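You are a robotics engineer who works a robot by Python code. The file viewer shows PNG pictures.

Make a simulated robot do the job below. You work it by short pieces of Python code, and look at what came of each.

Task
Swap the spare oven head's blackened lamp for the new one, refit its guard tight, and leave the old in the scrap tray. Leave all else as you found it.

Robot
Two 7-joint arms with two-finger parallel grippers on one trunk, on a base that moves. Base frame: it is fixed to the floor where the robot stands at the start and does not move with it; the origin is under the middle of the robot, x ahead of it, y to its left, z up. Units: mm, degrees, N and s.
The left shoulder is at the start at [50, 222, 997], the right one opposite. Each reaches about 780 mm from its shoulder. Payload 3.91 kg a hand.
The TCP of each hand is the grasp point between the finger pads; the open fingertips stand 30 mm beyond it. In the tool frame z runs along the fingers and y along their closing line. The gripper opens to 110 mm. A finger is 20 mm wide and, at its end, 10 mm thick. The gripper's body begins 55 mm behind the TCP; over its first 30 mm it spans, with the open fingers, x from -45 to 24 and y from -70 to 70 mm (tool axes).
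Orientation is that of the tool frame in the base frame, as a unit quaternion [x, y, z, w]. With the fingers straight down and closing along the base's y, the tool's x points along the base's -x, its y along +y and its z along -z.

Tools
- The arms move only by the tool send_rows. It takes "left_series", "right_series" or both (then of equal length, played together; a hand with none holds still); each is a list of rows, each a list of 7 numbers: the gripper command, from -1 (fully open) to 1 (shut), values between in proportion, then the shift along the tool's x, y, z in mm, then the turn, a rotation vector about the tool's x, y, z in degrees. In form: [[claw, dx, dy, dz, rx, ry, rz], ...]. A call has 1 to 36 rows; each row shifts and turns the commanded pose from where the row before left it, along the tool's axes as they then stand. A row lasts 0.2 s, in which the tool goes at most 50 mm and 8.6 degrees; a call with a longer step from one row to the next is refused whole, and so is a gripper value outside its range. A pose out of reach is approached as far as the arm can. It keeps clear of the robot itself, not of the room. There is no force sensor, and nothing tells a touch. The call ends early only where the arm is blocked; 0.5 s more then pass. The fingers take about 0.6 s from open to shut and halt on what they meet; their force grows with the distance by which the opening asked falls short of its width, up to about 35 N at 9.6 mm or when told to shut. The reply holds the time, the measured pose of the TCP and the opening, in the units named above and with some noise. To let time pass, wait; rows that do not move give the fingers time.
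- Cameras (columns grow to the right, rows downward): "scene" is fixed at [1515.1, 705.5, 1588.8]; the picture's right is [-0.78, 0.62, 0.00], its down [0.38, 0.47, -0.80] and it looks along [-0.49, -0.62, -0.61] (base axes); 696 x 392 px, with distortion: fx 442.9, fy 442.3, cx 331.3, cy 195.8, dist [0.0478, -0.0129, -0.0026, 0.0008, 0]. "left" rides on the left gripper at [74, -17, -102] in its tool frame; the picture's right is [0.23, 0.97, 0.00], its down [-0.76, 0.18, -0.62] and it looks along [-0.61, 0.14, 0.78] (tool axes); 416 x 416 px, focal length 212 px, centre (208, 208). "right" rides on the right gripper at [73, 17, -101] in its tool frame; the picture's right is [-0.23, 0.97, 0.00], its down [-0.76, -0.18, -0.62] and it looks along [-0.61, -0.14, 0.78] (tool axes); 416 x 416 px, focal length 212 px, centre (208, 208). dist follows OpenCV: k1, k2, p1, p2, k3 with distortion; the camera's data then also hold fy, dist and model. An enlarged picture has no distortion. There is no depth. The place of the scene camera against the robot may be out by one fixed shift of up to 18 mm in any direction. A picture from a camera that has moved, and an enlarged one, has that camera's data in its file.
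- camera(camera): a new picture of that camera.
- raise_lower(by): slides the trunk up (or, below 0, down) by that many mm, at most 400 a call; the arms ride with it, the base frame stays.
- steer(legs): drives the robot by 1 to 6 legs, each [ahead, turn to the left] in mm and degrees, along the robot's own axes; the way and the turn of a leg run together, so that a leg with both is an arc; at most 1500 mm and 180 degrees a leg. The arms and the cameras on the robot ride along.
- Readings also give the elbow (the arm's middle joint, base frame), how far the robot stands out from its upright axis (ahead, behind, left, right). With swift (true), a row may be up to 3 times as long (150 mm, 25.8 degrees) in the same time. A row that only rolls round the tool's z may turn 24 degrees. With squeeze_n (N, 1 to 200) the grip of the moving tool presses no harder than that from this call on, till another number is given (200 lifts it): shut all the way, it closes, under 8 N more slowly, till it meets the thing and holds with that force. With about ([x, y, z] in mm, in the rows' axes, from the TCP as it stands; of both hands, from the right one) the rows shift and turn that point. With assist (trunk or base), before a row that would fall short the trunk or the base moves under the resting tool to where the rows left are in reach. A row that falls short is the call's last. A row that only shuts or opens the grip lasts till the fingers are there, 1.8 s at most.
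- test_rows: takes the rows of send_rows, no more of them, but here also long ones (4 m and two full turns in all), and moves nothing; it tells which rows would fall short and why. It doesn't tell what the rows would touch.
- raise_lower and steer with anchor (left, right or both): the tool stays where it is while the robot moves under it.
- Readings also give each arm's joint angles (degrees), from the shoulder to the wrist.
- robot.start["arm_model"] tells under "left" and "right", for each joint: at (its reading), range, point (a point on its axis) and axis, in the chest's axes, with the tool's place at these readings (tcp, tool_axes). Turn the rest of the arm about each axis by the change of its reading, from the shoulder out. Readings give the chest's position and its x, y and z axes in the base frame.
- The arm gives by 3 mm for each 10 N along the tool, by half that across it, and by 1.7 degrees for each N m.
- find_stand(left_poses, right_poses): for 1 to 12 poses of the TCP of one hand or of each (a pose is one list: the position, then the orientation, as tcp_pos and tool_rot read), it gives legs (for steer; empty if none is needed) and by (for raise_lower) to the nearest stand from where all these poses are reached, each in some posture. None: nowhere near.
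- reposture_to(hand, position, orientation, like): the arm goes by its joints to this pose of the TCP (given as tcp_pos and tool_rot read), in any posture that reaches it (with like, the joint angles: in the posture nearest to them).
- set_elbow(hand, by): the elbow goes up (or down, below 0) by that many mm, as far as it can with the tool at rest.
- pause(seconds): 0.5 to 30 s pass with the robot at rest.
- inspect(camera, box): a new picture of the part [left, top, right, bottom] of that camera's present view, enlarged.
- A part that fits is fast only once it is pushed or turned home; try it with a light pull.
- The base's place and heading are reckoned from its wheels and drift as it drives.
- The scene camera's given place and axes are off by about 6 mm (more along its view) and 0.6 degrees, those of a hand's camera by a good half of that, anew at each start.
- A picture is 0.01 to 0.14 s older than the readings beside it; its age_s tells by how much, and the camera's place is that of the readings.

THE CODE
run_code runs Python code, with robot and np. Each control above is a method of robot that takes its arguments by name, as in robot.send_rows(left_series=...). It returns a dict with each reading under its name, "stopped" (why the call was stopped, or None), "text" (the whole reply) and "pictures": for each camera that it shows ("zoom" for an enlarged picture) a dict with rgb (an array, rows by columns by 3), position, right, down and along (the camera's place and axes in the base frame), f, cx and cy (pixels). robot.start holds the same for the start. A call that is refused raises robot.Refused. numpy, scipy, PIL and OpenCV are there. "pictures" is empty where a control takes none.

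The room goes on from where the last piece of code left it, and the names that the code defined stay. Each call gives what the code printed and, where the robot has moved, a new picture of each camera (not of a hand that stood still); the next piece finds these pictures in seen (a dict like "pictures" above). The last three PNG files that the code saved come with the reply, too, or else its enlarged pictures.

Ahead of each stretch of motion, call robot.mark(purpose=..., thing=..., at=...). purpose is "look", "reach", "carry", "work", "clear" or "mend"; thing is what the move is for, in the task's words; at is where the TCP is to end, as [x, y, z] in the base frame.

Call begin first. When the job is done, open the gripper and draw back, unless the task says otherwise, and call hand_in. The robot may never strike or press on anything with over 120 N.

Request:
begin()

```text
The code runs in /workdir/runs/start0.
time: 0.0
left_tcp_pos: [364.4, 172.6, 1218.1]
left_tool_rot: [0.001, 1.0, -0.001, -0.001]
left_width: 110.0
left_joint angles: [163.4, 17.9, -133.3, 63.3, 153.1, -115.2, 32.0]
left_elbow: [143.8, 297.8, 1269.7]
right_tcp_pos: [312.7, -136.5, 1123.5]
right_tool_rot: [0.0, 1.0, 0.0, 0.0]
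right_width: 110.1
right_joint angles: [134.8, 35.4, -82.7, 96.6, -46.2, 115.2, -105.9]
right_elbow: [231.5, -377.6, 1178.4]
trunk travel left (down, up): [-239.0, 243.0]
robot x, y, heading: [-3.2, 3.8, -0.2]
stands out: [412.0, 293.0, 374.0, 442.0]
chest position: [-0.1, 0.1, 997.5]
chest axes: [[1.0, 0.0, 0.0], [0.0, 1.0, 0.0], [0.0, 0.0, 1.0]]
at 0 s; pictures: scene, right, left
```

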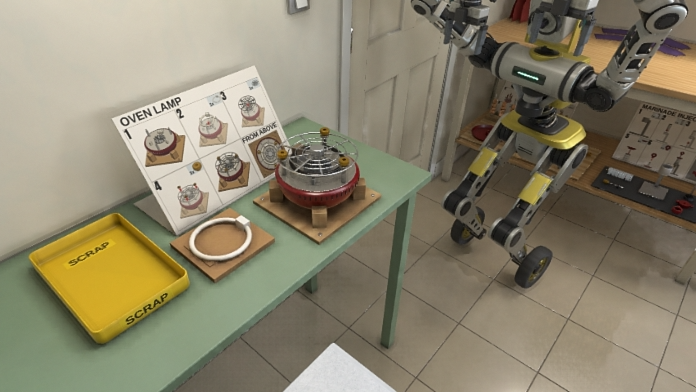

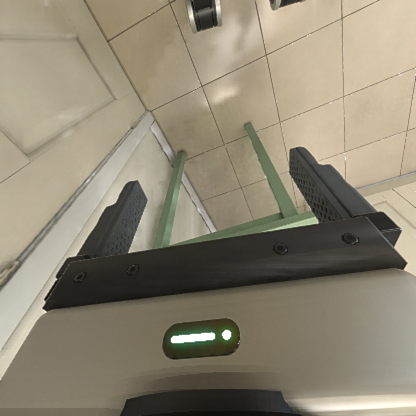

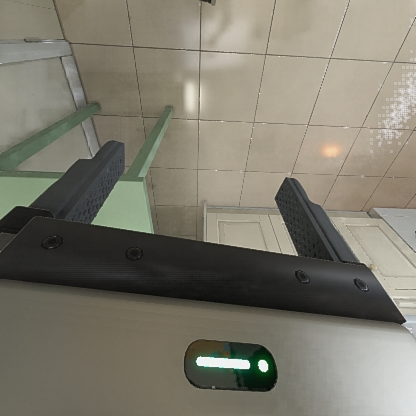

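```python
print(robot.start.keys())
from PIL import Image
def save(p,name):
    Image.fromarray(np.asarray(p['rgb']).astype(np.uint8)).save(name)
r=robot.inspect(camera='scene',box=[105,55,305,245]); 
print(r['text']); z=r['pictures']['zoom']; print({k:(v if k!='rgb' else v.shape) for k,v in z.items()})
save(z,'a.png')
r=robot.inspect(camera='scene',box=[250,115,385,245]); save(r['pictures']['zoom'],'b.png')
r=robot.inspect(camera='scene',box=[165,195,280,290]); save(r['pictures']['zoom'],'c.png')
print(robot.start['arm_model'])
print({k:(v if k!='rgb' else v.shape) for k,v in robot.start['pictures']['scene'].items()})
```

```text
dict_keys(['stopped', 'text', 'time', 'left_tcp_pos', 'left_tool_rot', 'left_width', 'left_joint angles', 'left_elbow', 'right_tcp_pos', 'right_tool_rot', 'right_width', 'right_joint angles', 'right_elbow', 'trunk travel left (down, up)', 'robot x, y, heading', 'stands out', 'chest position', 'chest axes', 'pictures', 'arm_model'])
2.06 times; it has an f, cx and cy of its own
{'position': array([1515.1,  705.5, 1588.8]), 'right': array([-0.7837,  0.6211,  0.    ]), 'down': array([ 0.3758,  0.4742, -0.7962]), 'along': array([-0.4945, -0.624 , -0.6051]), 'f': 911.4, 'cx': 605.3, 'cy': 288.0, 'age_s': 0.055, 'rgb': (390, 696, 3)}
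{'left': {'at': [163.39, 17.9, -133.26, 63.3, 153.07, -115.17, 32.04], 'range': [[-66.0, 170.0], [-23.0, 147.0], [-147.0, 147.0], [2.0, 144.0], [-164.0, 164.0], [-115.0, 115.0], [-172.0, 172.0]], 'point': [[50.0, 157.8, 0.0], [50.0, 222.2, 0.0], [74.3, 249.7, 81.4], [145.4, 299.9, 271.7], [214.4, 267.3, 327.1], [364.4, 173.1, 410.6], [364.5, 173.0, 355.6]], 'axis': [[0.0, -1.0, 0.0], [-0.9583, 0.0, 0.2859], [-0.2721, -0.3074, -0.9118], [0.6376, 0.6521, -0.4101], [-0.7661, 0.481, -0.4263], [-0.5319, -0.8468, 0.0004], [-0.0007, 0.0009, 1.0]], 'slides': [False, False, False, False, False, False, False], 'tcp': [364.6, 172.9, 220.6], 'tool_axes': [[-1.0, 0.0016, -0.0007], [0.0016, 1.0, -0.0009], [0.0007, -0.0009, -1.0]]}, 'right': {'at': [134.76, 35.37, -82.66, 96.62, -46.16, 115.16, -105.94], 'range': [[-66.0, 170.0], [-23.0, 147.0], [-147.0, 147.0], [2.0, 144.0], [-164.0, 164.0], [-115.0, 115.0], [-172.0, 172.0]], 'point': [[50.0, -157.8, 0.0], [50.0, -222.2, 0.0], [101.7, -273.9, 51.3], [228.7, -378.3, 180.8], [263.8, -307.8, 232.5], [312.6, -137.4, 315.9], [312.6, -137.4, 260.9]], 'axis': [[0.0, -1.0, 0.0], [0.7041, 0.0, -0.7101], [0.5791, -0.5788, 0.5742], [-0.7509, -0.1042, 0.6522], [0.2488, 0.8701, 0.4255], [-0.9614, 0.2753, -0.0008], [0.0009, 0.0001, -1.0]], 'slides': [False, False, False, False, False, False, False], 'tcp': [312.7, -137.3, 125.9], 'tool_axes': [[-1.0, 0.0006, -0.0009], [0.0006, 1.0, 0.0001], [0.0009, 0.0001, -1.0]]}}
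{'position': array([1515.1,  705.5, 1588.8]), 'right': array([-0.7837,  0.6211,  0.    ]), 'down': array([ 0.3758,  0.4742, -0.7962]), 'along': array([-0.4945, -0.624 , -0.6051]), 'f': 442.9, 'cx': 331.3, 'cy': 195.8, 'fy': 442.3, 'dist': array([ 0.0478, -0.0129, -0.0026,  0.0008,  0.    ]), 'model': 'radial', 'age_s': 0.055, 'rgb': (392, 696, 3)}
at 0 s; pictures: a.png, b.png, c.png
```

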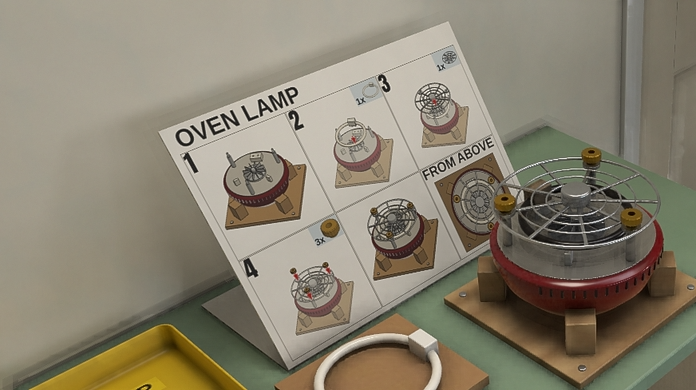

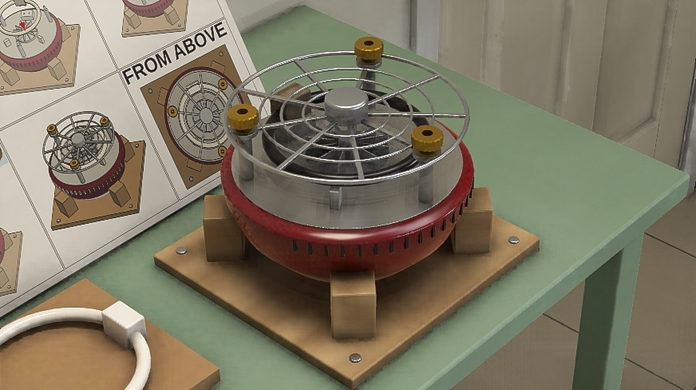

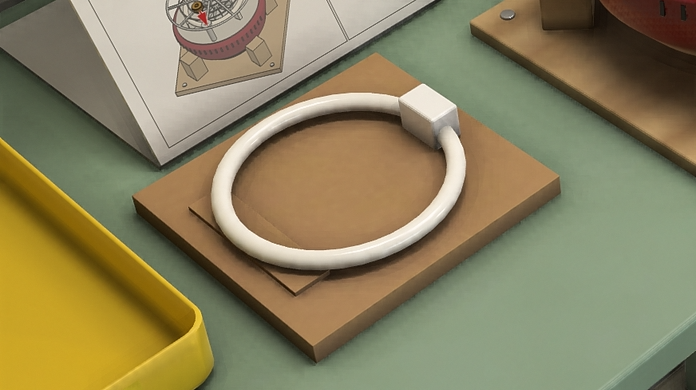

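```python
def zoom(cam,box,name=None):
    r=robot.inspect(camera=cam,box=box); z=r['pictures']['zoom']
    if name: save(z,name)
    return z
zoom('scene',[120,95,240,175],'a.png');zoom('scene',[185,65,295,135],'b.png');zoom('scene',[150,150,260,225],'c.png')
```

```text
at 0 s; pictures: a.png, b.png, c.png
```

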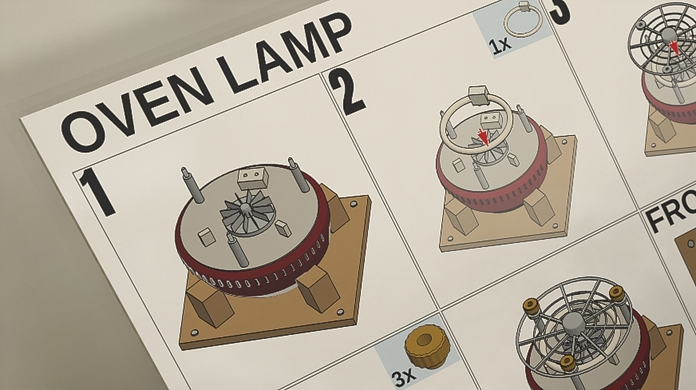

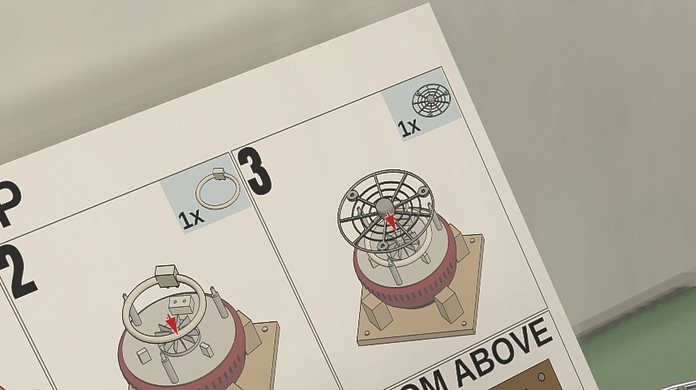

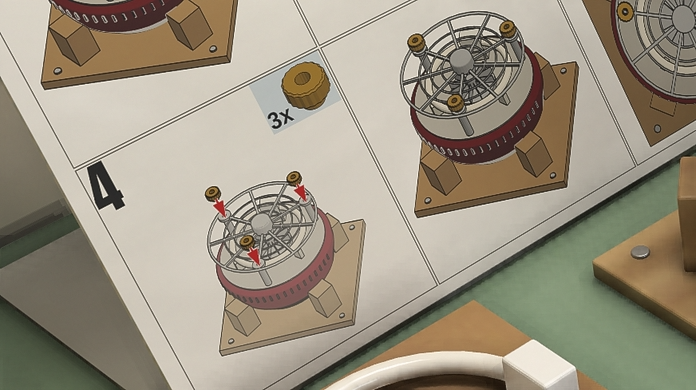

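```python
zoom('scene',[215,115,325,180],'a.png');zoom('scene',[265,120,370,185],'b.png');zoom('scene',[0,150,300,392],'c.png')
```

```text
at 0 s; pictures: a.png, b.png, c.png
```

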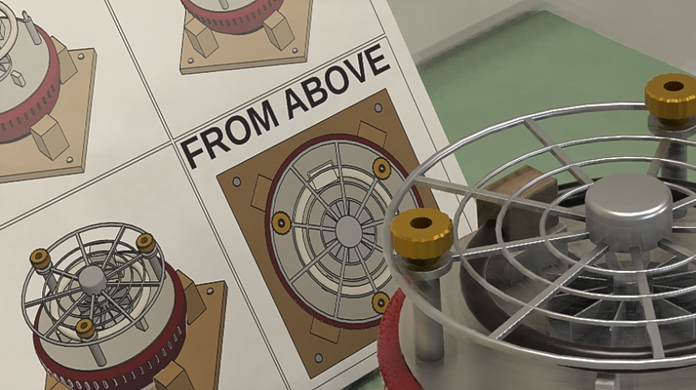

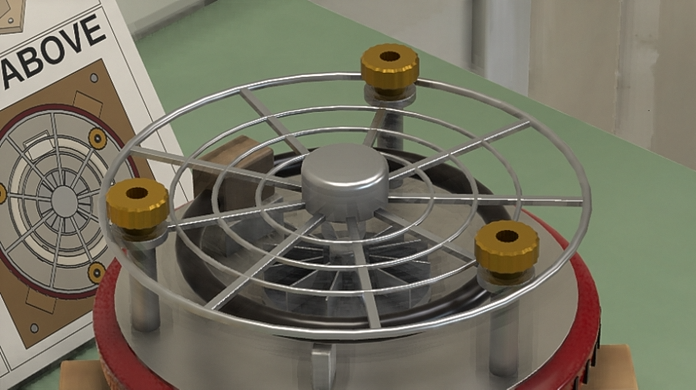

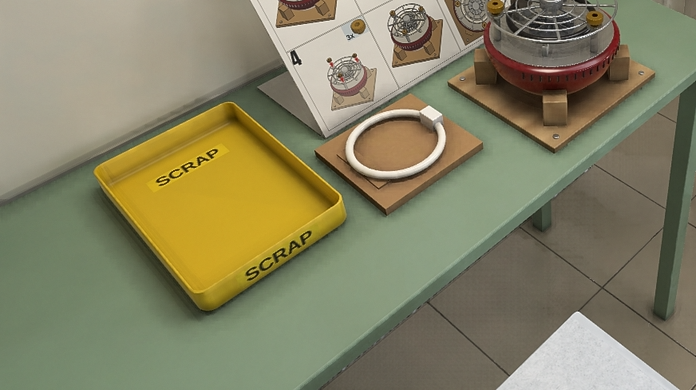

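```python
import cv2
from scipy.spatial.transform import Rotation as Rot
def ray(p,u,v):
    if 'dist' in p and p.get('dist') is not None and np.any(np.asarray(p['dist'])!=0):
        K=np.array([[p['f'],0,p['cx']],[0,p.get('fy',p['f']),p['cy']],[0,0,1]])
        x,y=cv2.undistortPoints(np.array([[[u,v]]],float),K,np.asarray(p['dist'],float))[0,0]
    else:
        x=(u-p['cx'])/p['f'];y=(v-p['cy'])/p['f']
    d=x*np.array(p['right'])+y*np.array(p['down'])+np.array(p['along'])
    return np.array(p['position'],float),d/np.linalg.norm(d)
def onz(p,u,v,z):
    o,d=ray(p,u,v); return o+d*(z-o[2])/d[2]
def proj(p,X):
    X=np.atleast_2d(X)-np.array(p['position'])
    c=np.stack([X@np.array(p['right']),X@np.array(p['down']),X@np.array(p['along'])],1)
    if 'dist' in p and p.get('dist') is not None:
        K=np.array([[p['f'],0,p['cx']],[0,p.get('fy',p['f']),p['cy']],[0,0,1]])
        return cv2.projectPoints(c,np.zeros(3),np.zeros(3),K,np.asarray(p['dist'],float))[0][:,0]
    return np.stack([p['f']*c[:,0]/c[:,2]+p['cx'],p['f']*c[:,1]/c[:,2]+p['cy']],1)
def tri(obs):
    A=np.zeros((3,3));b=np.zeros(3)
    for p,u,v in obs:
        o,d=ray(p,u,v);M=np.eye(3)-np.outer(d,d);A+=M;b+=M@o
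    X=np.linalg.solve(A,b)
    return X,[np.linalg.norm(np.cross(X-ray(p,u,v)[0],ray(p,u,v)[1])) for p,u,v in obs]
S=robot.start['pictures']['scene'];L0=robot.start['pictures']['left'];R0=robot.start['pictures']['right']
np.set_printoptions(precision=1,suppress=True)
print(onz(S,386,347,0),onz(S,311,292,0))
print(onz(L0,170,110,0),onz(L0,97,107,0),onz(R0,248,126,0),onz(R0,182,154,0))
for z in (700,750,800,850): print(z,onz(S,431,176,z),onz(S,306,116,z),onz(S,160,391,z),onz(L0,146,178,z),onz(R0,313,213,z))
zoom('scene',[280,90,460,360],'a.png');zoom('scene',[200,260,440,392],'b.png');zoom('scene',[400,0,696,300],'c.png')
```

```text
[676.1   5.4  -0. ] [ 745.6 -416.2    0. ]
[655.   10.4   0. ] [ 734.2 -402.8    0. ] [666.6  14.1   0. ] [ 742.9 -400.1    0. ]
700 [443.1 -83.5 700. ] [ 519.4 -727.5  700. ] [1486.7   95.3  700. ] [693.9  33.6 700. ] [745.3 111.7 700. ]
750 [503.4 -39.2 750. ] [ 575.4 -646.9  750. ] [1488.3  129.6  750. ] [661.4  43.5 750. ] [697.1  89.6 750. ]
800 [563.8   5.2 800. ] [ 631.5 -566.3  800. ] [1489.9  164.   800. ] [628.8  53.3 800. ] [648.8  67.5 800. ]
850 [624.1  49.6 850. ] [ 687.5 -485.7  850. ] [1491.5  198.3  850. ] [596.3  63.2 850. ] [600.5  45.5 850. ]
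at 0 s; pictures: a.png, b.png, c.png
```

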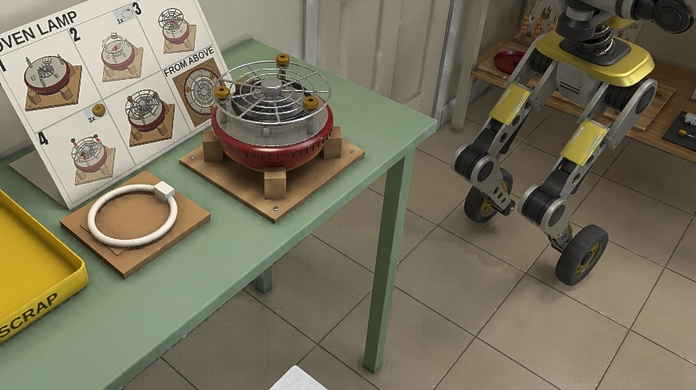

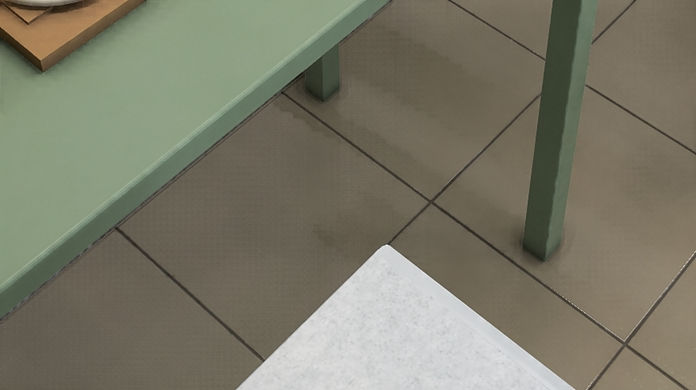

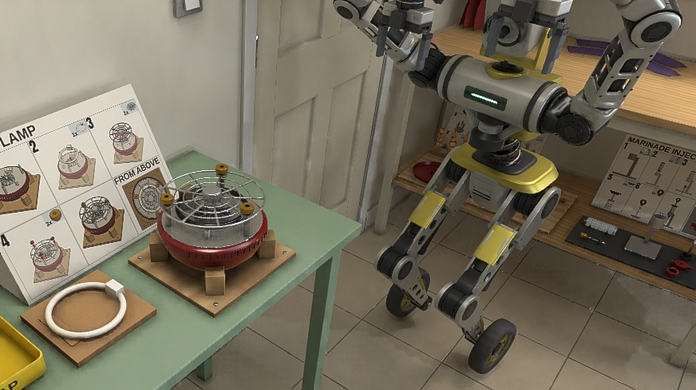

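```python
for z in (450,750,850,900,950): print(z,onz(S,334,343,z),onz(S,284,391,z),onz(S,396,391,z),onz(L0,204,203,z),onz(L0,370,209,z))
print(onz(L0,204,240,0),onz(L0,204,205,0))
zt=845
for n,(u,v) in dict(b1=(254,200),b2=(319,241),b3=(381,196),l1=(171,245),l2=(214,281),l3=(274,241),l4=(230,210),t1=(29,256),t2=(98,336),t3=(188,275),t4=(116,213),c1=(178,236),c2=(135,204)).items(): print(n,onz(S,u,v,zt))
for z in (980,1000,1020):print(z,[onz(S,u,v,z) for u,v in [(325,131),(283,156),(343,161),(317,148)]])
zoom('left',[150,150,416,300],'a.png');zoom('left',[0,60,200,260],'b.png');zoom('right',[130,100,350,280],'c.png')
```

```text
450 [1024.6   99.2  450. ] [1221.3  130.6  450. ] [986.2 316.4 450. ] [939.1 283.  450. ] [ 779.6 1142.9  450. ]
750 [1153.8  258.9  750. ] [1298.7  282.1  750. ] [1125.6  418.9  750. ] [715.5 239.2 750. ] [611.  802.5 750. ]
850 [1196.9  312.2  850. ] [1324.5  332.5  850. ] [1172.  453.  850.] [641.  224.5 850. ] [554.8 689.1 850. ]
900 [1218.4  338.8  900. ] [1337.4  357.8  900. ] [1195.2  470.1  900. ] [603.7 217.2 900. ] [526.7 632.3 900. ]
950 [1240.   365.4  950. ] [1350.3  383.   950. ] [1218.4  487.2  950. ] [566.5 209.9 950. ] [498.6 575.6 950. ]
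[1685.8  438.9    0. ] [1293.8  353.1    0. ]
b1 [1085.1 -178.   845. ]
b2 [1044.5   63.2  845. ]
b3 [799.9  24.8 845. ]
l1 [1332.2 -147.2  845. ]
l2 [1303.8   21.9  845. ]
l3 [1130.7   -5.1  845. ]
l4 [1157.2 -179.6  845. ]
t1 [1600.8 -314.1  845. ]
t2 [1542.1   11.   845. ]
t3 [1341.   -30.5  845. ]
t4 [1395.5 -352.1  845. ]
c1 [1306.1 -167.4  845. ]
c2 [1344.  -359.9  845. ]
980 [array([ 844.5, -169.2,  980. ]), array([1009.8, -132.3,  980. ]), array([903.8, -18.2, 980. ]), array([ 917.3, -109.7,  980. ])]
1000 [array([ 866.5, -140.5, 1000. ]), array([1026.4, -104.7, 1000. ]), array([ 923.9,    5.6, 1000. ]), array([ 937. ,  -82.9, 1000. ])]
1020 [array([ 888.6, -111.7, 1020. ]), array([1043. ,  -77.2, 1020. ]), array([ 944. ,   29.4, 1020. ]), array([ 956.6,  -56.2, 1020. ])]
at 0 s; pictures: a.png, b.png, c.png
```

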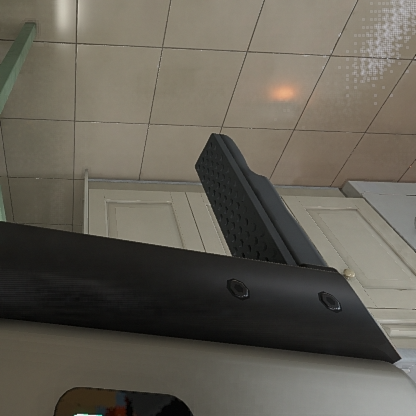

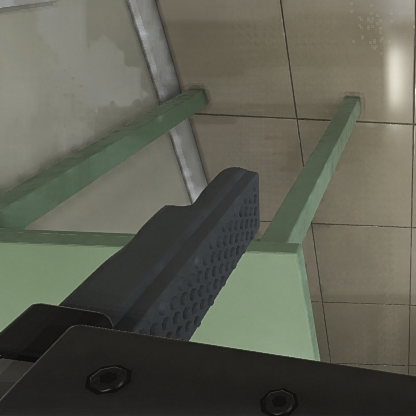

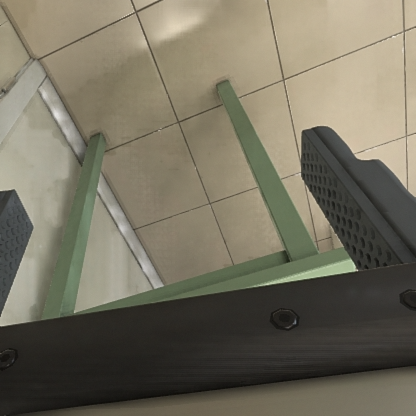

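```python
print('wheel',onz(S,531,287,0),onz(S,462,243,0), onz(S,536,266,85))
zoom('scene',[420,100,620,300],'a.png');zoom('scene',[400,0,600,110],'b.png')
AM=robot.start['arm_model']
def fk(hand,q,all=False):
    m=AM[hand];T=np.eye(4);pts=[]
    for i in range(7):
        a=np.array(m['axis'][i]);a=a/np.linalg.norm(a);p=np.array(m['point'][i])
        pts.append(T[:3,:3]@p+T[:3,3])
        R=Rot.from_rotvec(a*np.radians(q[i]-m['at'][i])).as_matrix()
        Ti=np.eye(4);Ti[:3,:3]=R;Ti[:3,3]=p-R@p;T=T@Ti
    P=T[:3,:3]@np.array(m['tcp'])+T[:3,3];R=T[:3,:3]@np.array(m['tool_axes']).T
    return (P,R,pts) if all else (P,R)
O=np.array([617,45,0.]);th=np.radians(9.7);U=np.array([np.cos(th),np.sin(th),0]);V=np.array([-np.sin(th),np.cos(th),0])
def uv(X): X=np.array(X)-O;return np.array([X@U,X@V,X[2]])
def xy(u,v,z): return O+u*U+v*V+np.array([0,0,z])
zb=zoom('scene',[265,120,370,185])
for z in (1005,):
    for n,(u,v) in dict(n1=(390,56),n2=(137,193),n3=(507,236),k=(345,163)).items(): print(n,onz(zb,u,v,z),uv(onz(zb,u,v,z)))
print('plug',uv(onz(zb,235,152,975)))
zc=zoom('scene',[165,195,280,290])
for n,(u,v,z) in dict(plug=(428,101,885),ring=(338,180,868),c1=(133,197,857),c2=(315,345,857),c3=(560,177,857),c4=(376,53,857)).items(): print(n,onz(zc,u,v,z),uv(onz(zc,u,v,z)))
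for n,(u,v,z) in dict(t1=(29,256,880),t2=(98,336,880),t3=(188,275,880),t4=(116,213,880),c1=(178,236,845),c2=(135,204,845),e1=(431,176,845),e2=(160,391,845),e3=(306,116,845),cab=(334,343,900),cab2=(396,391,900),cab3=(284,391,900)).items(): print(n,uv(onz(S,u,v,z)))
```

```text
wheel [-71.8 188.6   0. ] [ -61.7 -195.1   -0. ] [-118.2  159.6   85. ]
n1 [ 867.7 -141.  1005. ] [ 215.7 -225.6 1005. ]
n2 [1022.2 -113.5 1005. ] [ 372.7 -224.5 1005. ]
n3 [ 922.6    7.9 1005. ] [ 294.9  -88.1 1005. ]
k [ 939.8  -79.  1005. ] [ 297.3 -176.6 1005. ]
plug [ 287.4 -254.6  975. ]
plug [1170.5  -79.7  885. ] [ 524.6 -216.2  885. ]
ring [1238.5  -68.5  868. ] [ 593.4 -216.6  868. ]
c1 [1334.9 -141.6  857. ] [ 676.2 -304.9  857. ]
c2 [1303.9   29.2  857. ] [ 674.4 -131.3  857. ]
c3 [1130.    -1.1  857. ] [ 497.9 -131.9  857. ]
c4 [1159.4 -173.8  857. ] [ 497.8 -307.   857. ]
t1 [ 913.3 -471.8  880. ]
t2 [ 910.4 -157.   880. ]
t3 [ 714.8 -163.6  880. ]
t4 [ 714.4 -474.5  880. ]
c1 [ 643.4 -325.5  845. ]
c2 [ 648.4 -521.6  845. ]
e1 [  1.   0. 845.]
e2 [887.1   0.4 845. ]
e3 [ -26.8 -542.   845. ]
cab [642.3 188.3 900. ]
cab2 [641.6 321.6 900. ]
cab3 [762.8 186.9 900. ]
at 0 s; pictures: a.png, b.png
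```

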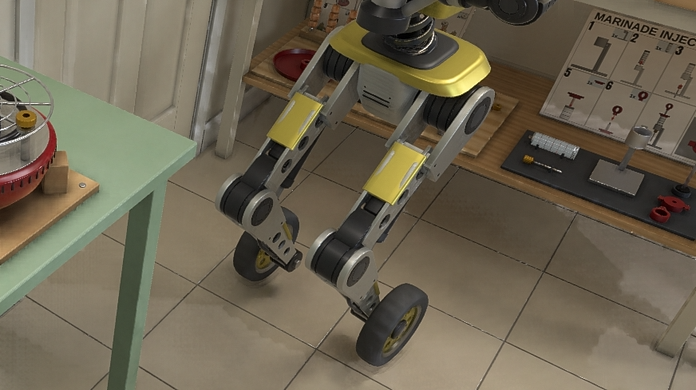

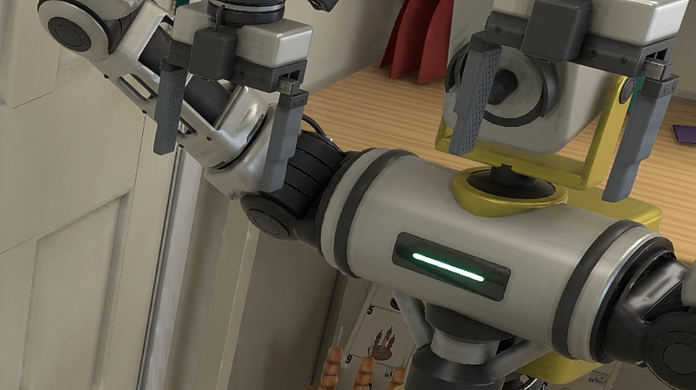

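```python
from scipy.optimize import least_squares
def Rdown(yaw):
    # tool x points to azimuth yaw (deg), z down
    c,s=np.cos(np.radians(yaw)),np.sin(np.radians(yaw))
    x=np.array([c,s,0]);z=np.array([0,0,-1.]);return np.stack([x,np.cross(z,x),z],1)
def ik(hand,P,R,q0,w=0.02):
    rg=np.array(AM[hand]['range']);q0=np.clip(q0,rg[:,0]+.1,rg[:,1]-.1)
    def f(q):
        p,r=fk(hand,q);return np.r_[p-P,Rot.from_matrix(r@R.T).as_rotvec()*300,w*(q-q0)]
    s=least_squares(f,q0,bounds=(rg[:,0],rg[:,1]))
    return s.x,np.linalg.norm(s.fun[:6])
def tochest(X,yaw,st):
    u,v,h,zc=st;c=xy(u,v,zc);Rz=Rot.from_euler('z',h,degrees=True).as_matrix()
    return Rz.T@(X-c),Rdown(yaw-h)
for st in [(370,230,-90,1100),(370,230,-90,1170)]:
    print(st)
    for hand,n,p,yaw in [('right','n1',(216,-226,1020),90),('right','n2',(373,-225,1020),90),('right','n3',(295,-88,1020),90),('right','park',(90,-100,872),90),('right','park2',(90,-200,872),90),
       ('left','oldA',(287,-254,990),189.7),('left','oldB',(287,-254,990),9.7),('left','newA',(525,-216,895),99.7),('left','newB',(525,-216,895),-80),('left','tray',(810,-240,895),9.7),('left','tray',(810,-380,895),189.7),('left','tray',(745,-290,895),99.7)]:
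        P,R=tochest(xy(*p),yaw,st)
        q0=np.array([70,50,-60,70,0,60,0.]) if hand=='right' else np.array([70,50,-60,70,0,60,0.])
        q,e=ik(hand,P,R,np.array(AM[hand]['at']))
        print(hand,n,q,round(e,1),fk(hand,q,True)[2][3])
```

```text
(370, 230, -90, 1100)
right n1 [ 110.4   22.1  -98.5   83.5  -71.2   91.5 -119.7] 0.0 [ 316.6 -315.6   95.8]
right n2 [ 111.1   -3.9  -98.4   66.6  -66.8   89.7 -111.2] 0.0 [ 326.9 -182.4  103.6]
right n3 [115.7  20.6 -94.  112.4 -65.8  85.9 -90. ] 0.0 [ 308.  -308.2  122.6]
right park [  99.6   57.1 -109.2  120.7  -91.1   77.8 -117.2] 0.0 [ 226.3 -461.7   23.3]
right park2 [  97.7   42.8 -107.8   95.6  -85.4   77.  -128.7] 0.0 [ 280.  -410.6   25. ]
left oldA [ 132.6   -9.7 -147.    70.8  160.3  -65.   138.1] 0.0 [276.1 161.4 184.8]
left oldB [ 121.2    1.9 -124.1   70.9  131.8  -74.3  -27.2] 0.0 [310.6 215.7 144.9]
left newA [ 130.6   38.4 -147.   111.2  113.3  -55.1   59.1] 0.0 [242.9 398.8 143.3]
left newB [ 122.9   45.6 -135.3  111.2  105.4  -63.9 -117. ] 0.0 [241.  424.9 106.8]
left tray [ 136.9   80.1 -147.    88.6   97.6  -79.7  -76.2] 0.0 [104.5 513.5  33.7]
left tray [ 105.1   43.9 -147.    34.2  135.7  -75.8   78.4] 0.0 [268.8 420.6  41.5]
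left tray [ 127.5   62.7 -147.    83.5  109.9  -70.3   18.7] 0.0 [176.3 481.6  75.7]
(370, 230, -90, 1170)
right n1 [ 104.1   22.9 -102.2   87.1  -76.7   84.2 -117.8] 0.0 [ 324.4 -319.8   64.4]
right n2 [ 104.4   -3.3 -102.2   70.6  -72.    82.9 -108.8] 0.0 [ 337.8 -185.6   69.4]
right n3 [107.4  20.1 -98.9 116.  -76.4  80.6 -86.5] 0.0 [ 324.2 -305.9   82.5]
right park [  91.4   54.4 -113.9  117.  -100.    69.4 -115.7] 0.0 [ 238.2 -453.6   -3.5]
right park2 [  90.6   40.6 -111.3   92.1  -90.4   69.  -128.5] 0.0 [ 288.2 -401.7   -4.9]
left oldA [ 124.7   -9.6 -147.    73.2  154.   -56.9  141.9] 0.0 [299.2 161.8 152.4]
left oldB [ 114.8    1.2 -127.3   73.2  127.5  -66.5  -24.8] 0.0 [325.6 212.4 113.7]
left newA [ 119.1   37.3 -147.   108.8  104.1  -48.2   64.1] 0.0 [270.9 393.8 103.5]
left newB [ 115.2   41.4 -140.7  108.8   99.6  -53.3 -114.2] 0.0 [266.2 409.5  84.4]
left tray [ 123.2   77.1 -147.    86.3   99.3  -66.3  -76.7] 0.0 [123.4 509.9  27.9]
left tray [  93.8   41.4 -147.    28.3  141.9  -70.    75.3] 0.0 [280.9 411.   -1.4]
left tray [ 116.2   60.6 -147.    81.1  110.2  -59.9   18.2] 0.0 [196.8 476.2  53.6]
at 0 s; pictures: none, as the robot has not moved
```

```python
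def ony(p,u,v,y):
    o,d=ray(p,u,v); return o+d*(y-o[1])/d[1]
for y in (150,180): print('knee',ony(S,506,235,y),'hip',ony(S,576,157,y), 'pelv',ony(S,585,128,y))
print('free floor',[onz(L0,u,v,0) for u,v in [(415,0),(415,100),(415,170),(300,0),(360,205)]])
def sim(legs,p=(-3,4,-0.2)):
    x,y,h=p;out=[]
    for a,t in legs:
        for i in range(40):
            h+=t/80;x+=a/40*np.cos(np.radians(h));y+=a/40*np.sin(np.radians(h));h+=t/80;out.append((x,y,h))
    return np.array(out)
foot=np.array([(210,190),(210,-190),(20,225),(20,-225),(-160,225),(-160,-225),(-293,130),(-293,-130)])
def clear(path):
    c=1e9;t=1e9
    for x,y,h in path:
        R=Rot.from_euler('z',h,degrees=True).as_matrix()[:2,:2]
        for f in foot:
            w=R@f+[x,y];q=uv([w[0],w[1],0]);c=min(c,np.hypot(max(642-q[0],0),max(188-q[1],0)))
        k=R.T@(O[:2]-[x,y]);t=min(t,np.hypot(max(abs(k[1])-225,0),max(k[0]-210,-293-k[0],0)))
    return c,t
print(xy(350,222,0))
for legs in ([[250,46],[690,0],[250,-126],[190,-5]],[[250,45],[720,0],[230,-125],[180,-5]],[[250,45],[700,0],[240,-122],[180,-8]]):
    p=sim(legs);print(legs,p[-1],uv([*p[-1][:2],0]),clear(p))
```

```text
knee [256.7 150.  482. ] hip [-106.4  150.   675.6] pelv [-81.5 150.  807.3]
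knee [324.6 180.  541.8] hip [-18.8 180.  724.9] pelv [  4.7 180.  849.5]
free floor [array([ -51. , 1023.3,    0. ]), array([ 288.8, 1355.5,    0. ]), array([ 659.6, 1718. ,    0. ]), array([ 64.7, 523.1,   0. ]), array([1015.2, 1549.1,    0. ])]
[924.6 322.8   0. ]
[[250, 46], [690, 0], [250, -126], [190, -5]] [920.1 344.7 -85.2] [349.2 244.3   0. ] (np.float64(29.300209075165753), np.float64(95.81884911405194))
[[250, 45], [720, 0], [230, -125], [180, -5]] [934.4 368.4 -85.2] [367.3 265.3   0. ] (np.float64(10.168614298135708), np.float64(89.54850517617444))
[[250, 45], [700, 0], [240, -122], [180, -8]] [936.  356.9 -85.2] [367.  253.7   0. ] (np.float64(16.401374426808957), np.float64(89.54850517617456))
at 0 s; pictures: none, as the robot has not moved
```

```python
foot=np.array([(265,150),(265,-150),(20,220),(20,-220),(-160,220),(-160,-220),(-293,130),(-293,-130)])
goal=xy(345,222,0)
for h1,t2,a2,t3 in [(50,-110,200,-25),(48,-105,180,-28),(46,-100,160,-31),(50,-100,160,-35)]:
    f=lambda x: sim([[230,h1],[x[0],0],[a2,t2],[x[1],t3]])[-1,:2]-goal[:2]
    s=least_squares(f,[600,200]);legs=[[230,h1],[round(s.x[0]),0],[a2,t2],[round(s.x[1]),t3]];p=sim(legs);print(legs,p[-1],p[:,1].max(),clear(p),p[119])
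```

```text
[[230, 50], [708, 0], [200, -110], [317, -25]] [919.7 322.5 -85.2] 675.1474745938173 (np.float64(63.993699055356956), np.float64(108.02996990268272)) [826.2 622.7 -60.2]
[[230, 48], [698, 0], [180, -105], [295, -28]] [919.7 321.9 -85.2] 643.4504965229612 (np.float64(64.13328119815196), np.float64(107.74273124935333)) [825.5 598.4 -57.2]
[[230, 46], [692, 0], [160, -100], [274, -31]] [919.8 322.7 -85.2] 614.6127830324939 (np.float64(63.86252311432702), np.float64(103.42540578702852)) [825.9 576.6 -54.2]
[[230, 50], [701, 0], [160, -100], [341, -35]] [919.6 321.8 -85.2] 665.3687079641476 (np.float64(64.28055856046103), np.float64(107.55330898442901)) [792.2 632.4 -50.2]
at 0 s; pictures: none, as the robot has not moved
```

```python
robot.mark(purpose='reach',thing='spare oven head',at=[811,0,1253])
r=robot.raise_lower(by=130);print(r['text'])
r=robot.steer(legs=[[230,46],[692,0],[160,-100]]);print(r['text'])
```

```text
time: 2.1
left_tcp_pos: [365.6, 172.8, 1348.7]
left_tool_rot: [0.001, 1.0, -0.001, -0.001]
left_width: 110.0
left_joint angles: [163.4, 18.0, -133.2, 63.4, 153.0, -115.1, 32.1]
left_elbow: [144.6, 299.6, 1400.8]
right_tcp_pos: [312.5, -136.5, 1252.6]
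right_tool_rot: [0.001, 1.0, 0.0, 0.0]
right_width: 110.1
right_joint angles: [134.7, 35.4, -82.7, 96.7, -46.1, 115.1, -105.9]
right_elbow: [228.2, -378.8, 1308.1]
trunk travel left (down, up): [-369.0, 113.0]
robot x, y, heading: [-3.2, 3.8, -0.2]
stands out: [412.0, 293.0, 374.0, 443.0]
chest position: [-0.3, -1.6, 1128.3]
chest axes: [[1.0, 0.0, -0.0001], [0.0, 1.0, 0.0], [0.0001, 0.0, 1.0]]
time: 12.1
left_tcp_pos: [1193.1, 361.8, 1347.9]
left_tool_rot: [0.453, 0.891, 0.0, 0.0]
left_width: 110.0
left_joint angles: [163.2, 18.0, -133.0, 63.2, 152.9, -115.3, 32.2]
left_elbow: [1164.8, 612.3, 1399.5]
right_tcp_pos: [911.8, 222.1, 1253.1]
right_tool_rot: [0.452, 0.892, 0.0, 0.0]
right_width: 110.1
right_joint angles: [134.7, 35.4, -82.6, 96.6, -46.2, 115.2, -105.9]
right_elbow: [668.4, 147.9, 1306.6]
trunk travel left (down, up): [-369.0, 113.0]
robot x, y, heading: [836.7, 555.0, -53.8]
stands out: [412.0, 293.0, 374.0, 442.0]
chest position: [837.3, 554.8, 1127.6]
chest axes: [[0.5903, -0.8072, 0.0], [0.8072, 0.5903, -0.0002], [0.0001, 0.0001, 1.0]]
at 12 s; pictures: scene, right, left
```

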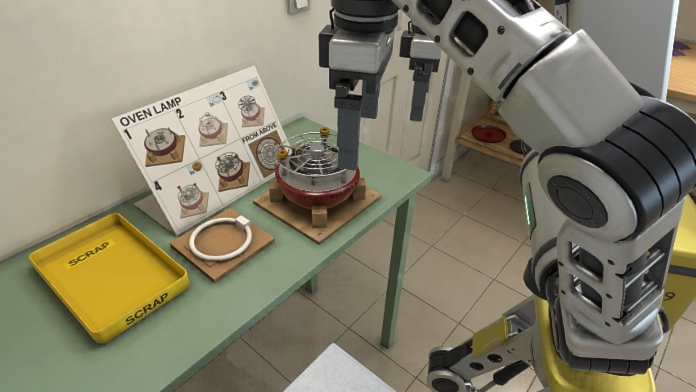

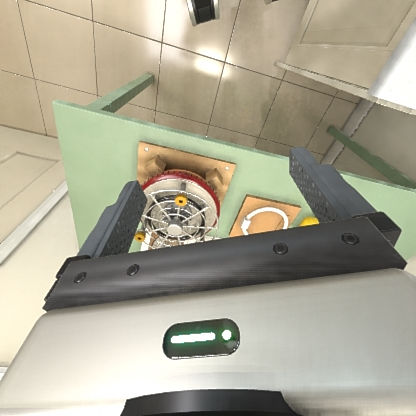

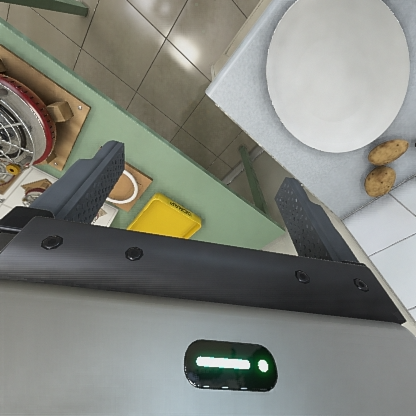

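```python
Rr=seen['right'];Ll=seen['left']
print(uv(onz(Rr,53,101,845)),uv(onz(Rr,415,189,845)),uv(onz(Rr,152,77,0)),uv(onz(R0,248,126,0)))
print(uv(onz(Ll,206,92,900)),uv(onz(Ll,270,3,900)),uv(onz(Ll,284,235,845)),uv(onz(Ll,2,20,845)),uv(onz(Rr,277,66,0)),uv(onz(Rr,371,95,900)))
print(tri([(S,334,343),(Ll,206,92),(Rr,370,95)]),tri([(S,431,176),(Rr,53,101)]),tri([(S,343,160),(Rr,181,201)]))
print(uv([836.7,555,0]))
for a,t in [(250,-31),(260,-31),(250,-33)]:
    p=sim([[a,t]],(836.7,555,-53.8));print(a,t,uv([*p[-1,:2],0]),clear(p))
```

```text
[ -2.6  18.7 845. ] [957.3  10.1 845. ] [ 42.3 -27.    0. ] [ 43.6 -38.8   0. ]
[628.9 197.  900. ] [627.4 388.3 900. ] [1205.2   -9.2  845. ] [210.9  17.1 845. ] [686.5 177.4   0. ] [626.8 190.4 900. ]
(array([1209.5,  338.4,  887.9]), [np.float64(6.970561202436292), np.float64(6.718482029493942), np.float64(0.332736278989363)]) (array([617.3,  56.1, 847.8]), [np.float64(9.250712251287132), np.float64(9.250712251287204)]) (array([ 934.6,   27.2, 1010.9]), [np.float64(8.254491965738865), np.float64(8.254491965738747)])
[302.5 465.7   0. ]
250 -31 [349.6 223.3   0. ] (np.float64(60.51320495779305), np.float64(113.31418780531034))
260 -31 [351.5 213.6   0. ] (np.float64(58.62828933509354), np.float64(112.85283132233437))
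250 -33 [345.3 222.9   0. ] (np.float64(59.99818624639636), np.float64(105.71370452773412))
at 12 s; pictures: none, as the robot has not moved
```

```python
robot.mark(purpose='reach',thing='spare oven head',at=[805,0,1253])
r=robot.steer(legs=[[243,-32]]);print(r['text'])
```

```text
time: 14.2
left_tcp_pos: [1120.6, -19.8, 1349.2]
left_tool_rot: [0.681, 0.733, -0.002, 0.0]
left_width: 110.0
left_joint angles: [163.2, 17.9, -132.9, 63.2, 152.9, -115.4, 32.2]
left_elbow: [1234.8, 208.9, 1399.3]
right_tcp_pos: [805.3, 8.3, 1254.5]
right_tool_rot: [0.68, 0.733, 0.0, 0.0]
right_width: 110.1
right_joint angles: [134.7, 35.5, -82.5, 96.6, -46.2, 115.3, -105.9]
right_elbow: [561.2, 74.3, 1308.1]
trunk travel left (down, up): [-369.0, 113.0]
robot x, y, heading: [921.9, 333.5, -85.7]
stands out: [411.0, 293.0, 374.0, 443.0]
chest position: [920.7, 331.6, 1127.3]
chest axes: [[0.0755, -0.9971, 0.0007], [0.9971, 0.0755, -0.0002], [0.0002, 0.0007, 1.0]]
at 14 s; pictures: scene, right, left
```

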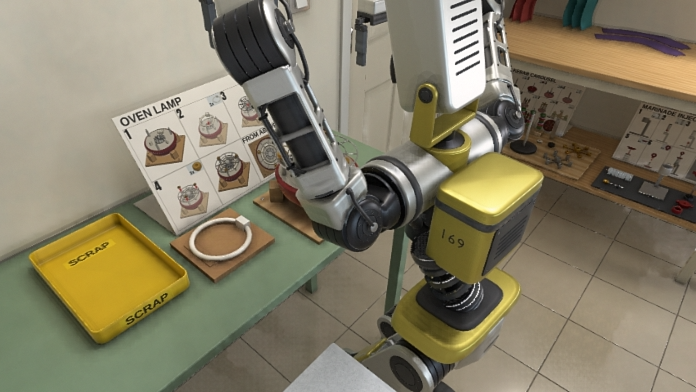

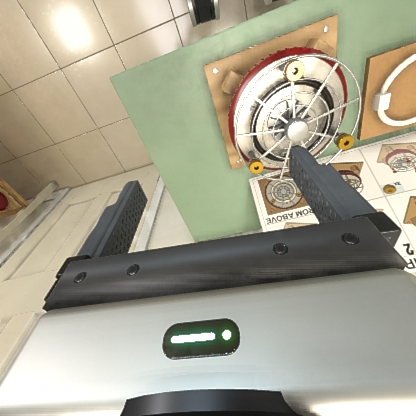

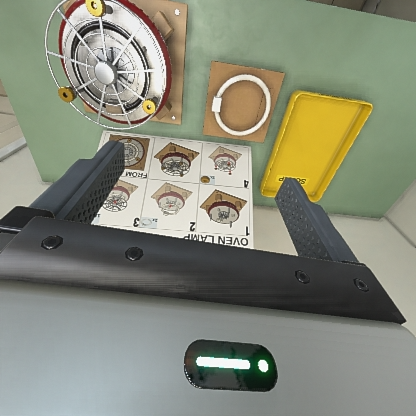

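```python
zR1=zoom('right',[225,40,370,185],'a.png');zL1=zoom('left',[35,0,180,145],'b.png');zL2=zoom('left',[195,55,290,150],'c.png')
print({k:v for k,v in zR1.items() if k!='rgb'});print({k:v for k,v in zL1.items() if k!='rgb'})
```

```text
{'position': array([ 818.1,   83.7, 1354.5]), 'right': array([ 1. , -0.2, -0. ]), 'down': array([-0.1, -0.8,  0.6]), 'along': array([-0.1, -0.6, -0.8]), 'f': 607.4, 'cx': -48.8, 'cy': 482.0, 'age_s': 0.035}
{'position': array([1097.4,   54.3, 1449.3]), 'right': array([ 1. ,  0.3, -0. ]), 'down': array([ 0.2, -0.7,  0.6]), 'along': array([ 0.2, -0.6, -0.8]), 'f': 607.4, 'cx': 496.3, 'cy': 596.7, 'age_s': 0.028}
at 14 s; pictures: a.png, b.png, c.png
```

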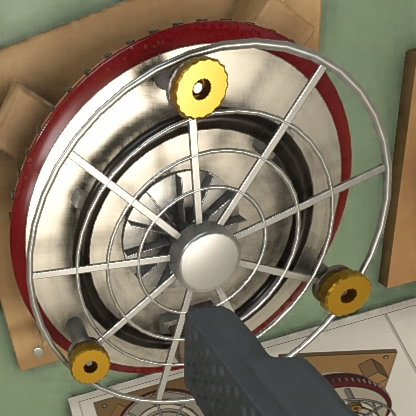

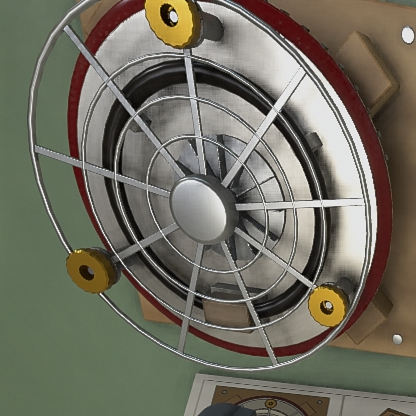

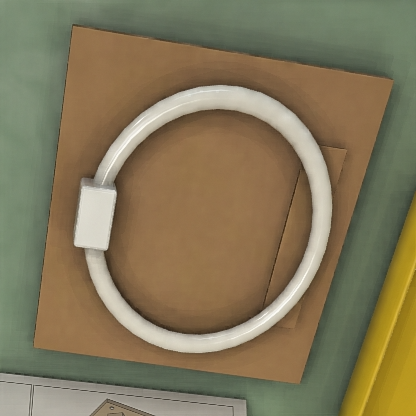

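```python
np.set_printoptions(precision=2,suppress=True)
G={'n3':[(zR1,202,88),(zL1,170,15)],'n1':[(zR1,89,365),(zL1,88,272)],'n2':[(zR1,348,295),(zL1,326,307)],'k':[(zR1,208,260),(zL1,198,210)]}
P={}
for n,o in G.items():
    X,e=tri(o);P[n]=X;print(n,X,e,uv(X))
base={'left':seen['left'],'right':seen['right']}
def zat(cam,X,half=35,name=None):
    p=robot.camera(camera=cam)['pictures'][cam];u,v=proj(p,X)[0]
    W,H=(416,416) if cam!='scene' else (696,392)
    u=min(max(u,half),W-half);v=min(max(v,half),H-half)
    return zoom(cam,[int(round(u-half)),int(round(v-half)),int(round(u+half)),int(round(v+half))],name)
def crop(z,X,h=50,s=4):
    u,v=proj(z,X)[0];u0,v0=int(u-h),int(v-h)
    im=Image.fromarray(z['rgb']).crop((u0,v0,u0+2*h,v0+2*h)).resize((2*h*s,2*h*s),Image.BICUBIC);return im,(u0,v0)
def sheet(ims,name,cols=3):
    w,h=ims[0].size;rows=(len(ims)+cols-1)//cols;o=Image.new('RGB',(w*cols,h*rows))
    for i,im in enumerate(ims):o.paste(im,((i%cols)*w,(i//cols)*h))
    o.save(name)
Z0={};ims=[]
for cam in ('right','left'):
    for n in ('n1','n2','n3'):
        z=zat(cam,P[n]);Z0[cam,n]=z;im,o=crop(z,P[n],66,3);ims.append(im);print(cam,n,o)
sheet(ims,'a.png')
```

```text
n3 [ 926.56   37.35 1025.6 ] [np.float64(4.048825127046684), np.float64(4.048825127046681)] [ 303.84  -59.7  1025.6 ]
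n1 [ 873.75  -99.74 1023.4 ] [np.float64(1.819298995663644), np.float64(1.8192989956638403)] [ 228.7  -185.93 1023.4 ]
n2 [1019.    -77.76 1020.95] [np.float64(3.34857172832825), np.float64(3.3485717283280927)] [ 375.57 -188.74 1020.95]
k [ 938.91  -45.87 1021.34] [np.float64(2.8730850706132016), np.float64(2.8730850706132016)] [ 301.99 -143.81 1021.34]
right n1 (143, 142)
right n2 (141, 139)
right n3 (142, 141)
left n1 (143, 140)
left n2 (141, 140)
left n3 (140, -14)
at 14 s; pictures: a.png
```

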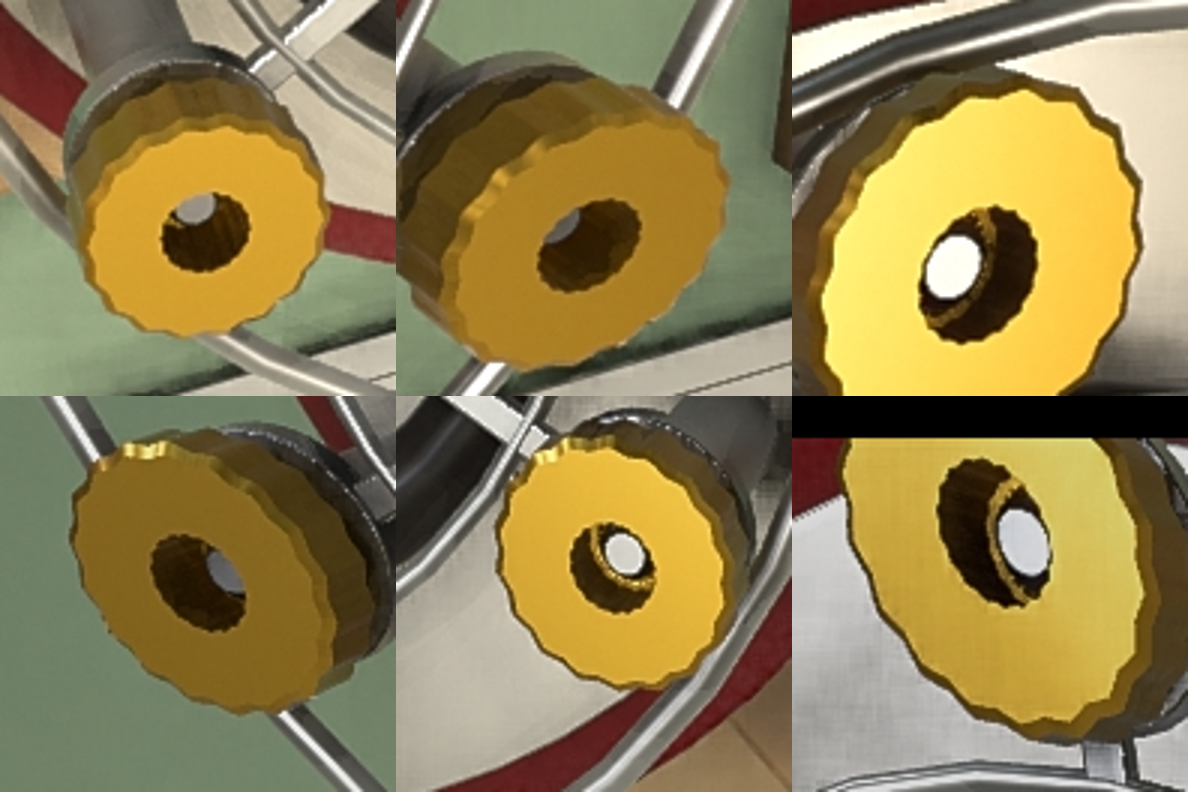

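```python
r=robot.camera(camera='right');print(r.keys(),r['text'])
for cam in ('right','left'):
    ps=[robot.camera(camera=cam)['pictures'][cam] for i in range(12)]
    print(np.mean([p['position'] for p in ps],0),np.std([p['position'] for p in ps],0),np.std([p['along'] for p in ps],0)*1000,np.std([p['right'] for p in ps],0)*1000)
r=robot.test_rows(right_series=[[0,0,0,0,0,0,0]]);print(r)
zoom('right',[90,160,160,230],'a.png');zoom('right',[275,135,345,205],'b.png');zoom('right',[60,120,400,300],'c.png')
```

```text
dict_keys(['stopped', 'text', 'taken', 'pictures']) taken
[ 818.1   83.7 1354.5] [0. 0. 0.] [0. 0. 0.] [0. 0. 0.]
[1097.4   54.3 1449.3] [0. 0. 0.] [0. 0. 0.] [0. 0. 0.]
{'stopped': None, 'text': 'every row is in reach', 'every row is in reach': '', 'pictures': {}}
at 14 s; pictures: scene, a.png, b.png, c.png
```

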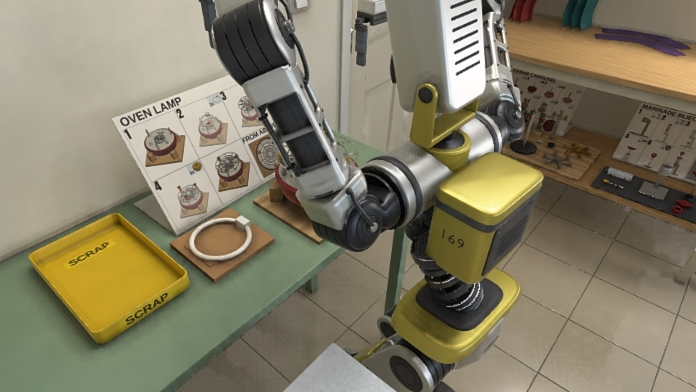

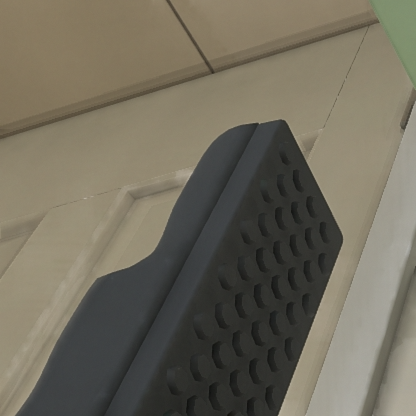

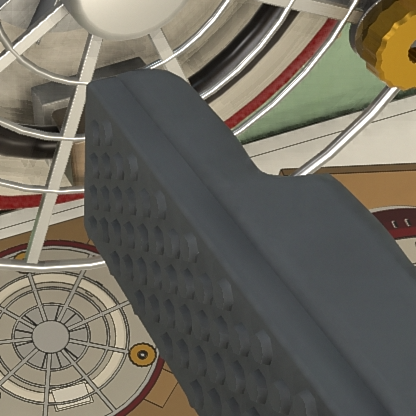

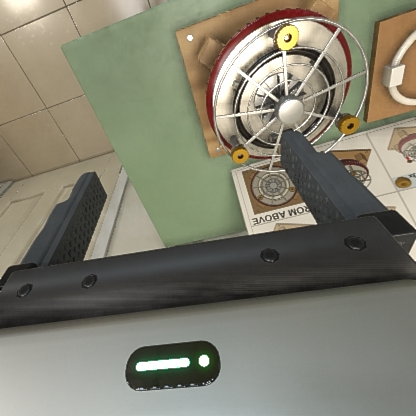

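```python
def camR(p): return np.stack([p['right'],p['down'],p['along']],1)
def ext(p,pos,quat):
    R=Rot.from_quat(quat).as_matrix();return R.T@(np.array(p['position'])-pos),R.T@camR(p)
st=robot.start
EX={}
smp={'right':[(R0,st['right_tcp_pos'],st['right_tool_rot']),(Rr,[911.8,222.1,1253.1],[.452,.892,0,0]),(base['right'],[805.3,8.3,1254.5],[.68,.733,0,0])],
     'left':[(L0,st['left_tcp_pos'],st['left_tool_rot']),(Ll,[1193.1,361.8,1347.9],[.453,.891,0,0]),(base['left'],[1120.6,-19.8,1349.2],[.681,.733,-.002,0])]}
np.set_printoptions(precision=4)
for c in smp:
    es=[ext(*s) for s in smp[c]]
    for e in es:print(c,e[0],Rot.from_matrix(e[1]).as_rotvec(degrees=True))
    EX[c]=(np.mean([e[0] for e in es],0),Rot.from_matrix([e[1] for e in es]).mean().as_matrix())
print(st['right_tcp_pos'],st['right_tool_rot'])
np.set_printoptions(precision=2)
def npx(z,u,v): return np.array([(u-z['cx'])/z['f'],(v-z['cy'])/z['f']])
def tproj(cam,X,E=None):
    t,R=E or EX[cam];c=R.T@(np.array(X)-t);return c[:2]/c[2]
za=zoom('right',[90,160,160,230]);zb=zoom('right',[275,135,345,205])
for z,y in((za,-55),(zb,55)):
    for x in (10,-10):
        n=tproj('right',[x,y,30]);print(x,y,n*z['f']+[z['cx'],z['cy']])
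zc=zoom('left',[75,125,145,195],'a.png');zd=zoom('left',[260,160,330,230],'b.png')
for z,y in((zc,-55),(zd,55)):
    for x in (10,-10):
        n=tproj('left',[x,y,30]);print(x,y,n*z['f']+[z['cx'],z['cy']])
```

```text
right [  73.4   16.9 -100.8] [-27.5269 -34.595   98.7161]
right [  74.1674   17.0649 -100.2   ] [-27.378  -34.4636  98.8518]
right [  74.2293   18.4124 -100.    ] [-27.5002 -34.7124  98.7491]
left [  73.8697  -17.1512 -101.7185] [-32.6133 -25.8987  73.7249]
left [  74.4772  -17.1012 -101.6   ] [-32.4227 -25.9068  73.6877]
left [  75.3313  -17.988  -100.2531] [-32.4984 -25.6857  73.7822]
[312.7, -136.5, 1123.5] [0.0, 1.0, 0.0, 0.0]
10 -55 [234.18 120.27]
-10 -55 [304.12 249.91]
10 55 [76.34 67.57]
-10 55 [ 76.08 227.5 ]
10 -55 [318.14 130.41]
-10 -55 [318.21 288.96]
10 55 [153.59 121.79]
-10 55 [ 84.49 250.56]
at 14 s; pictures: a.png, b.png
```

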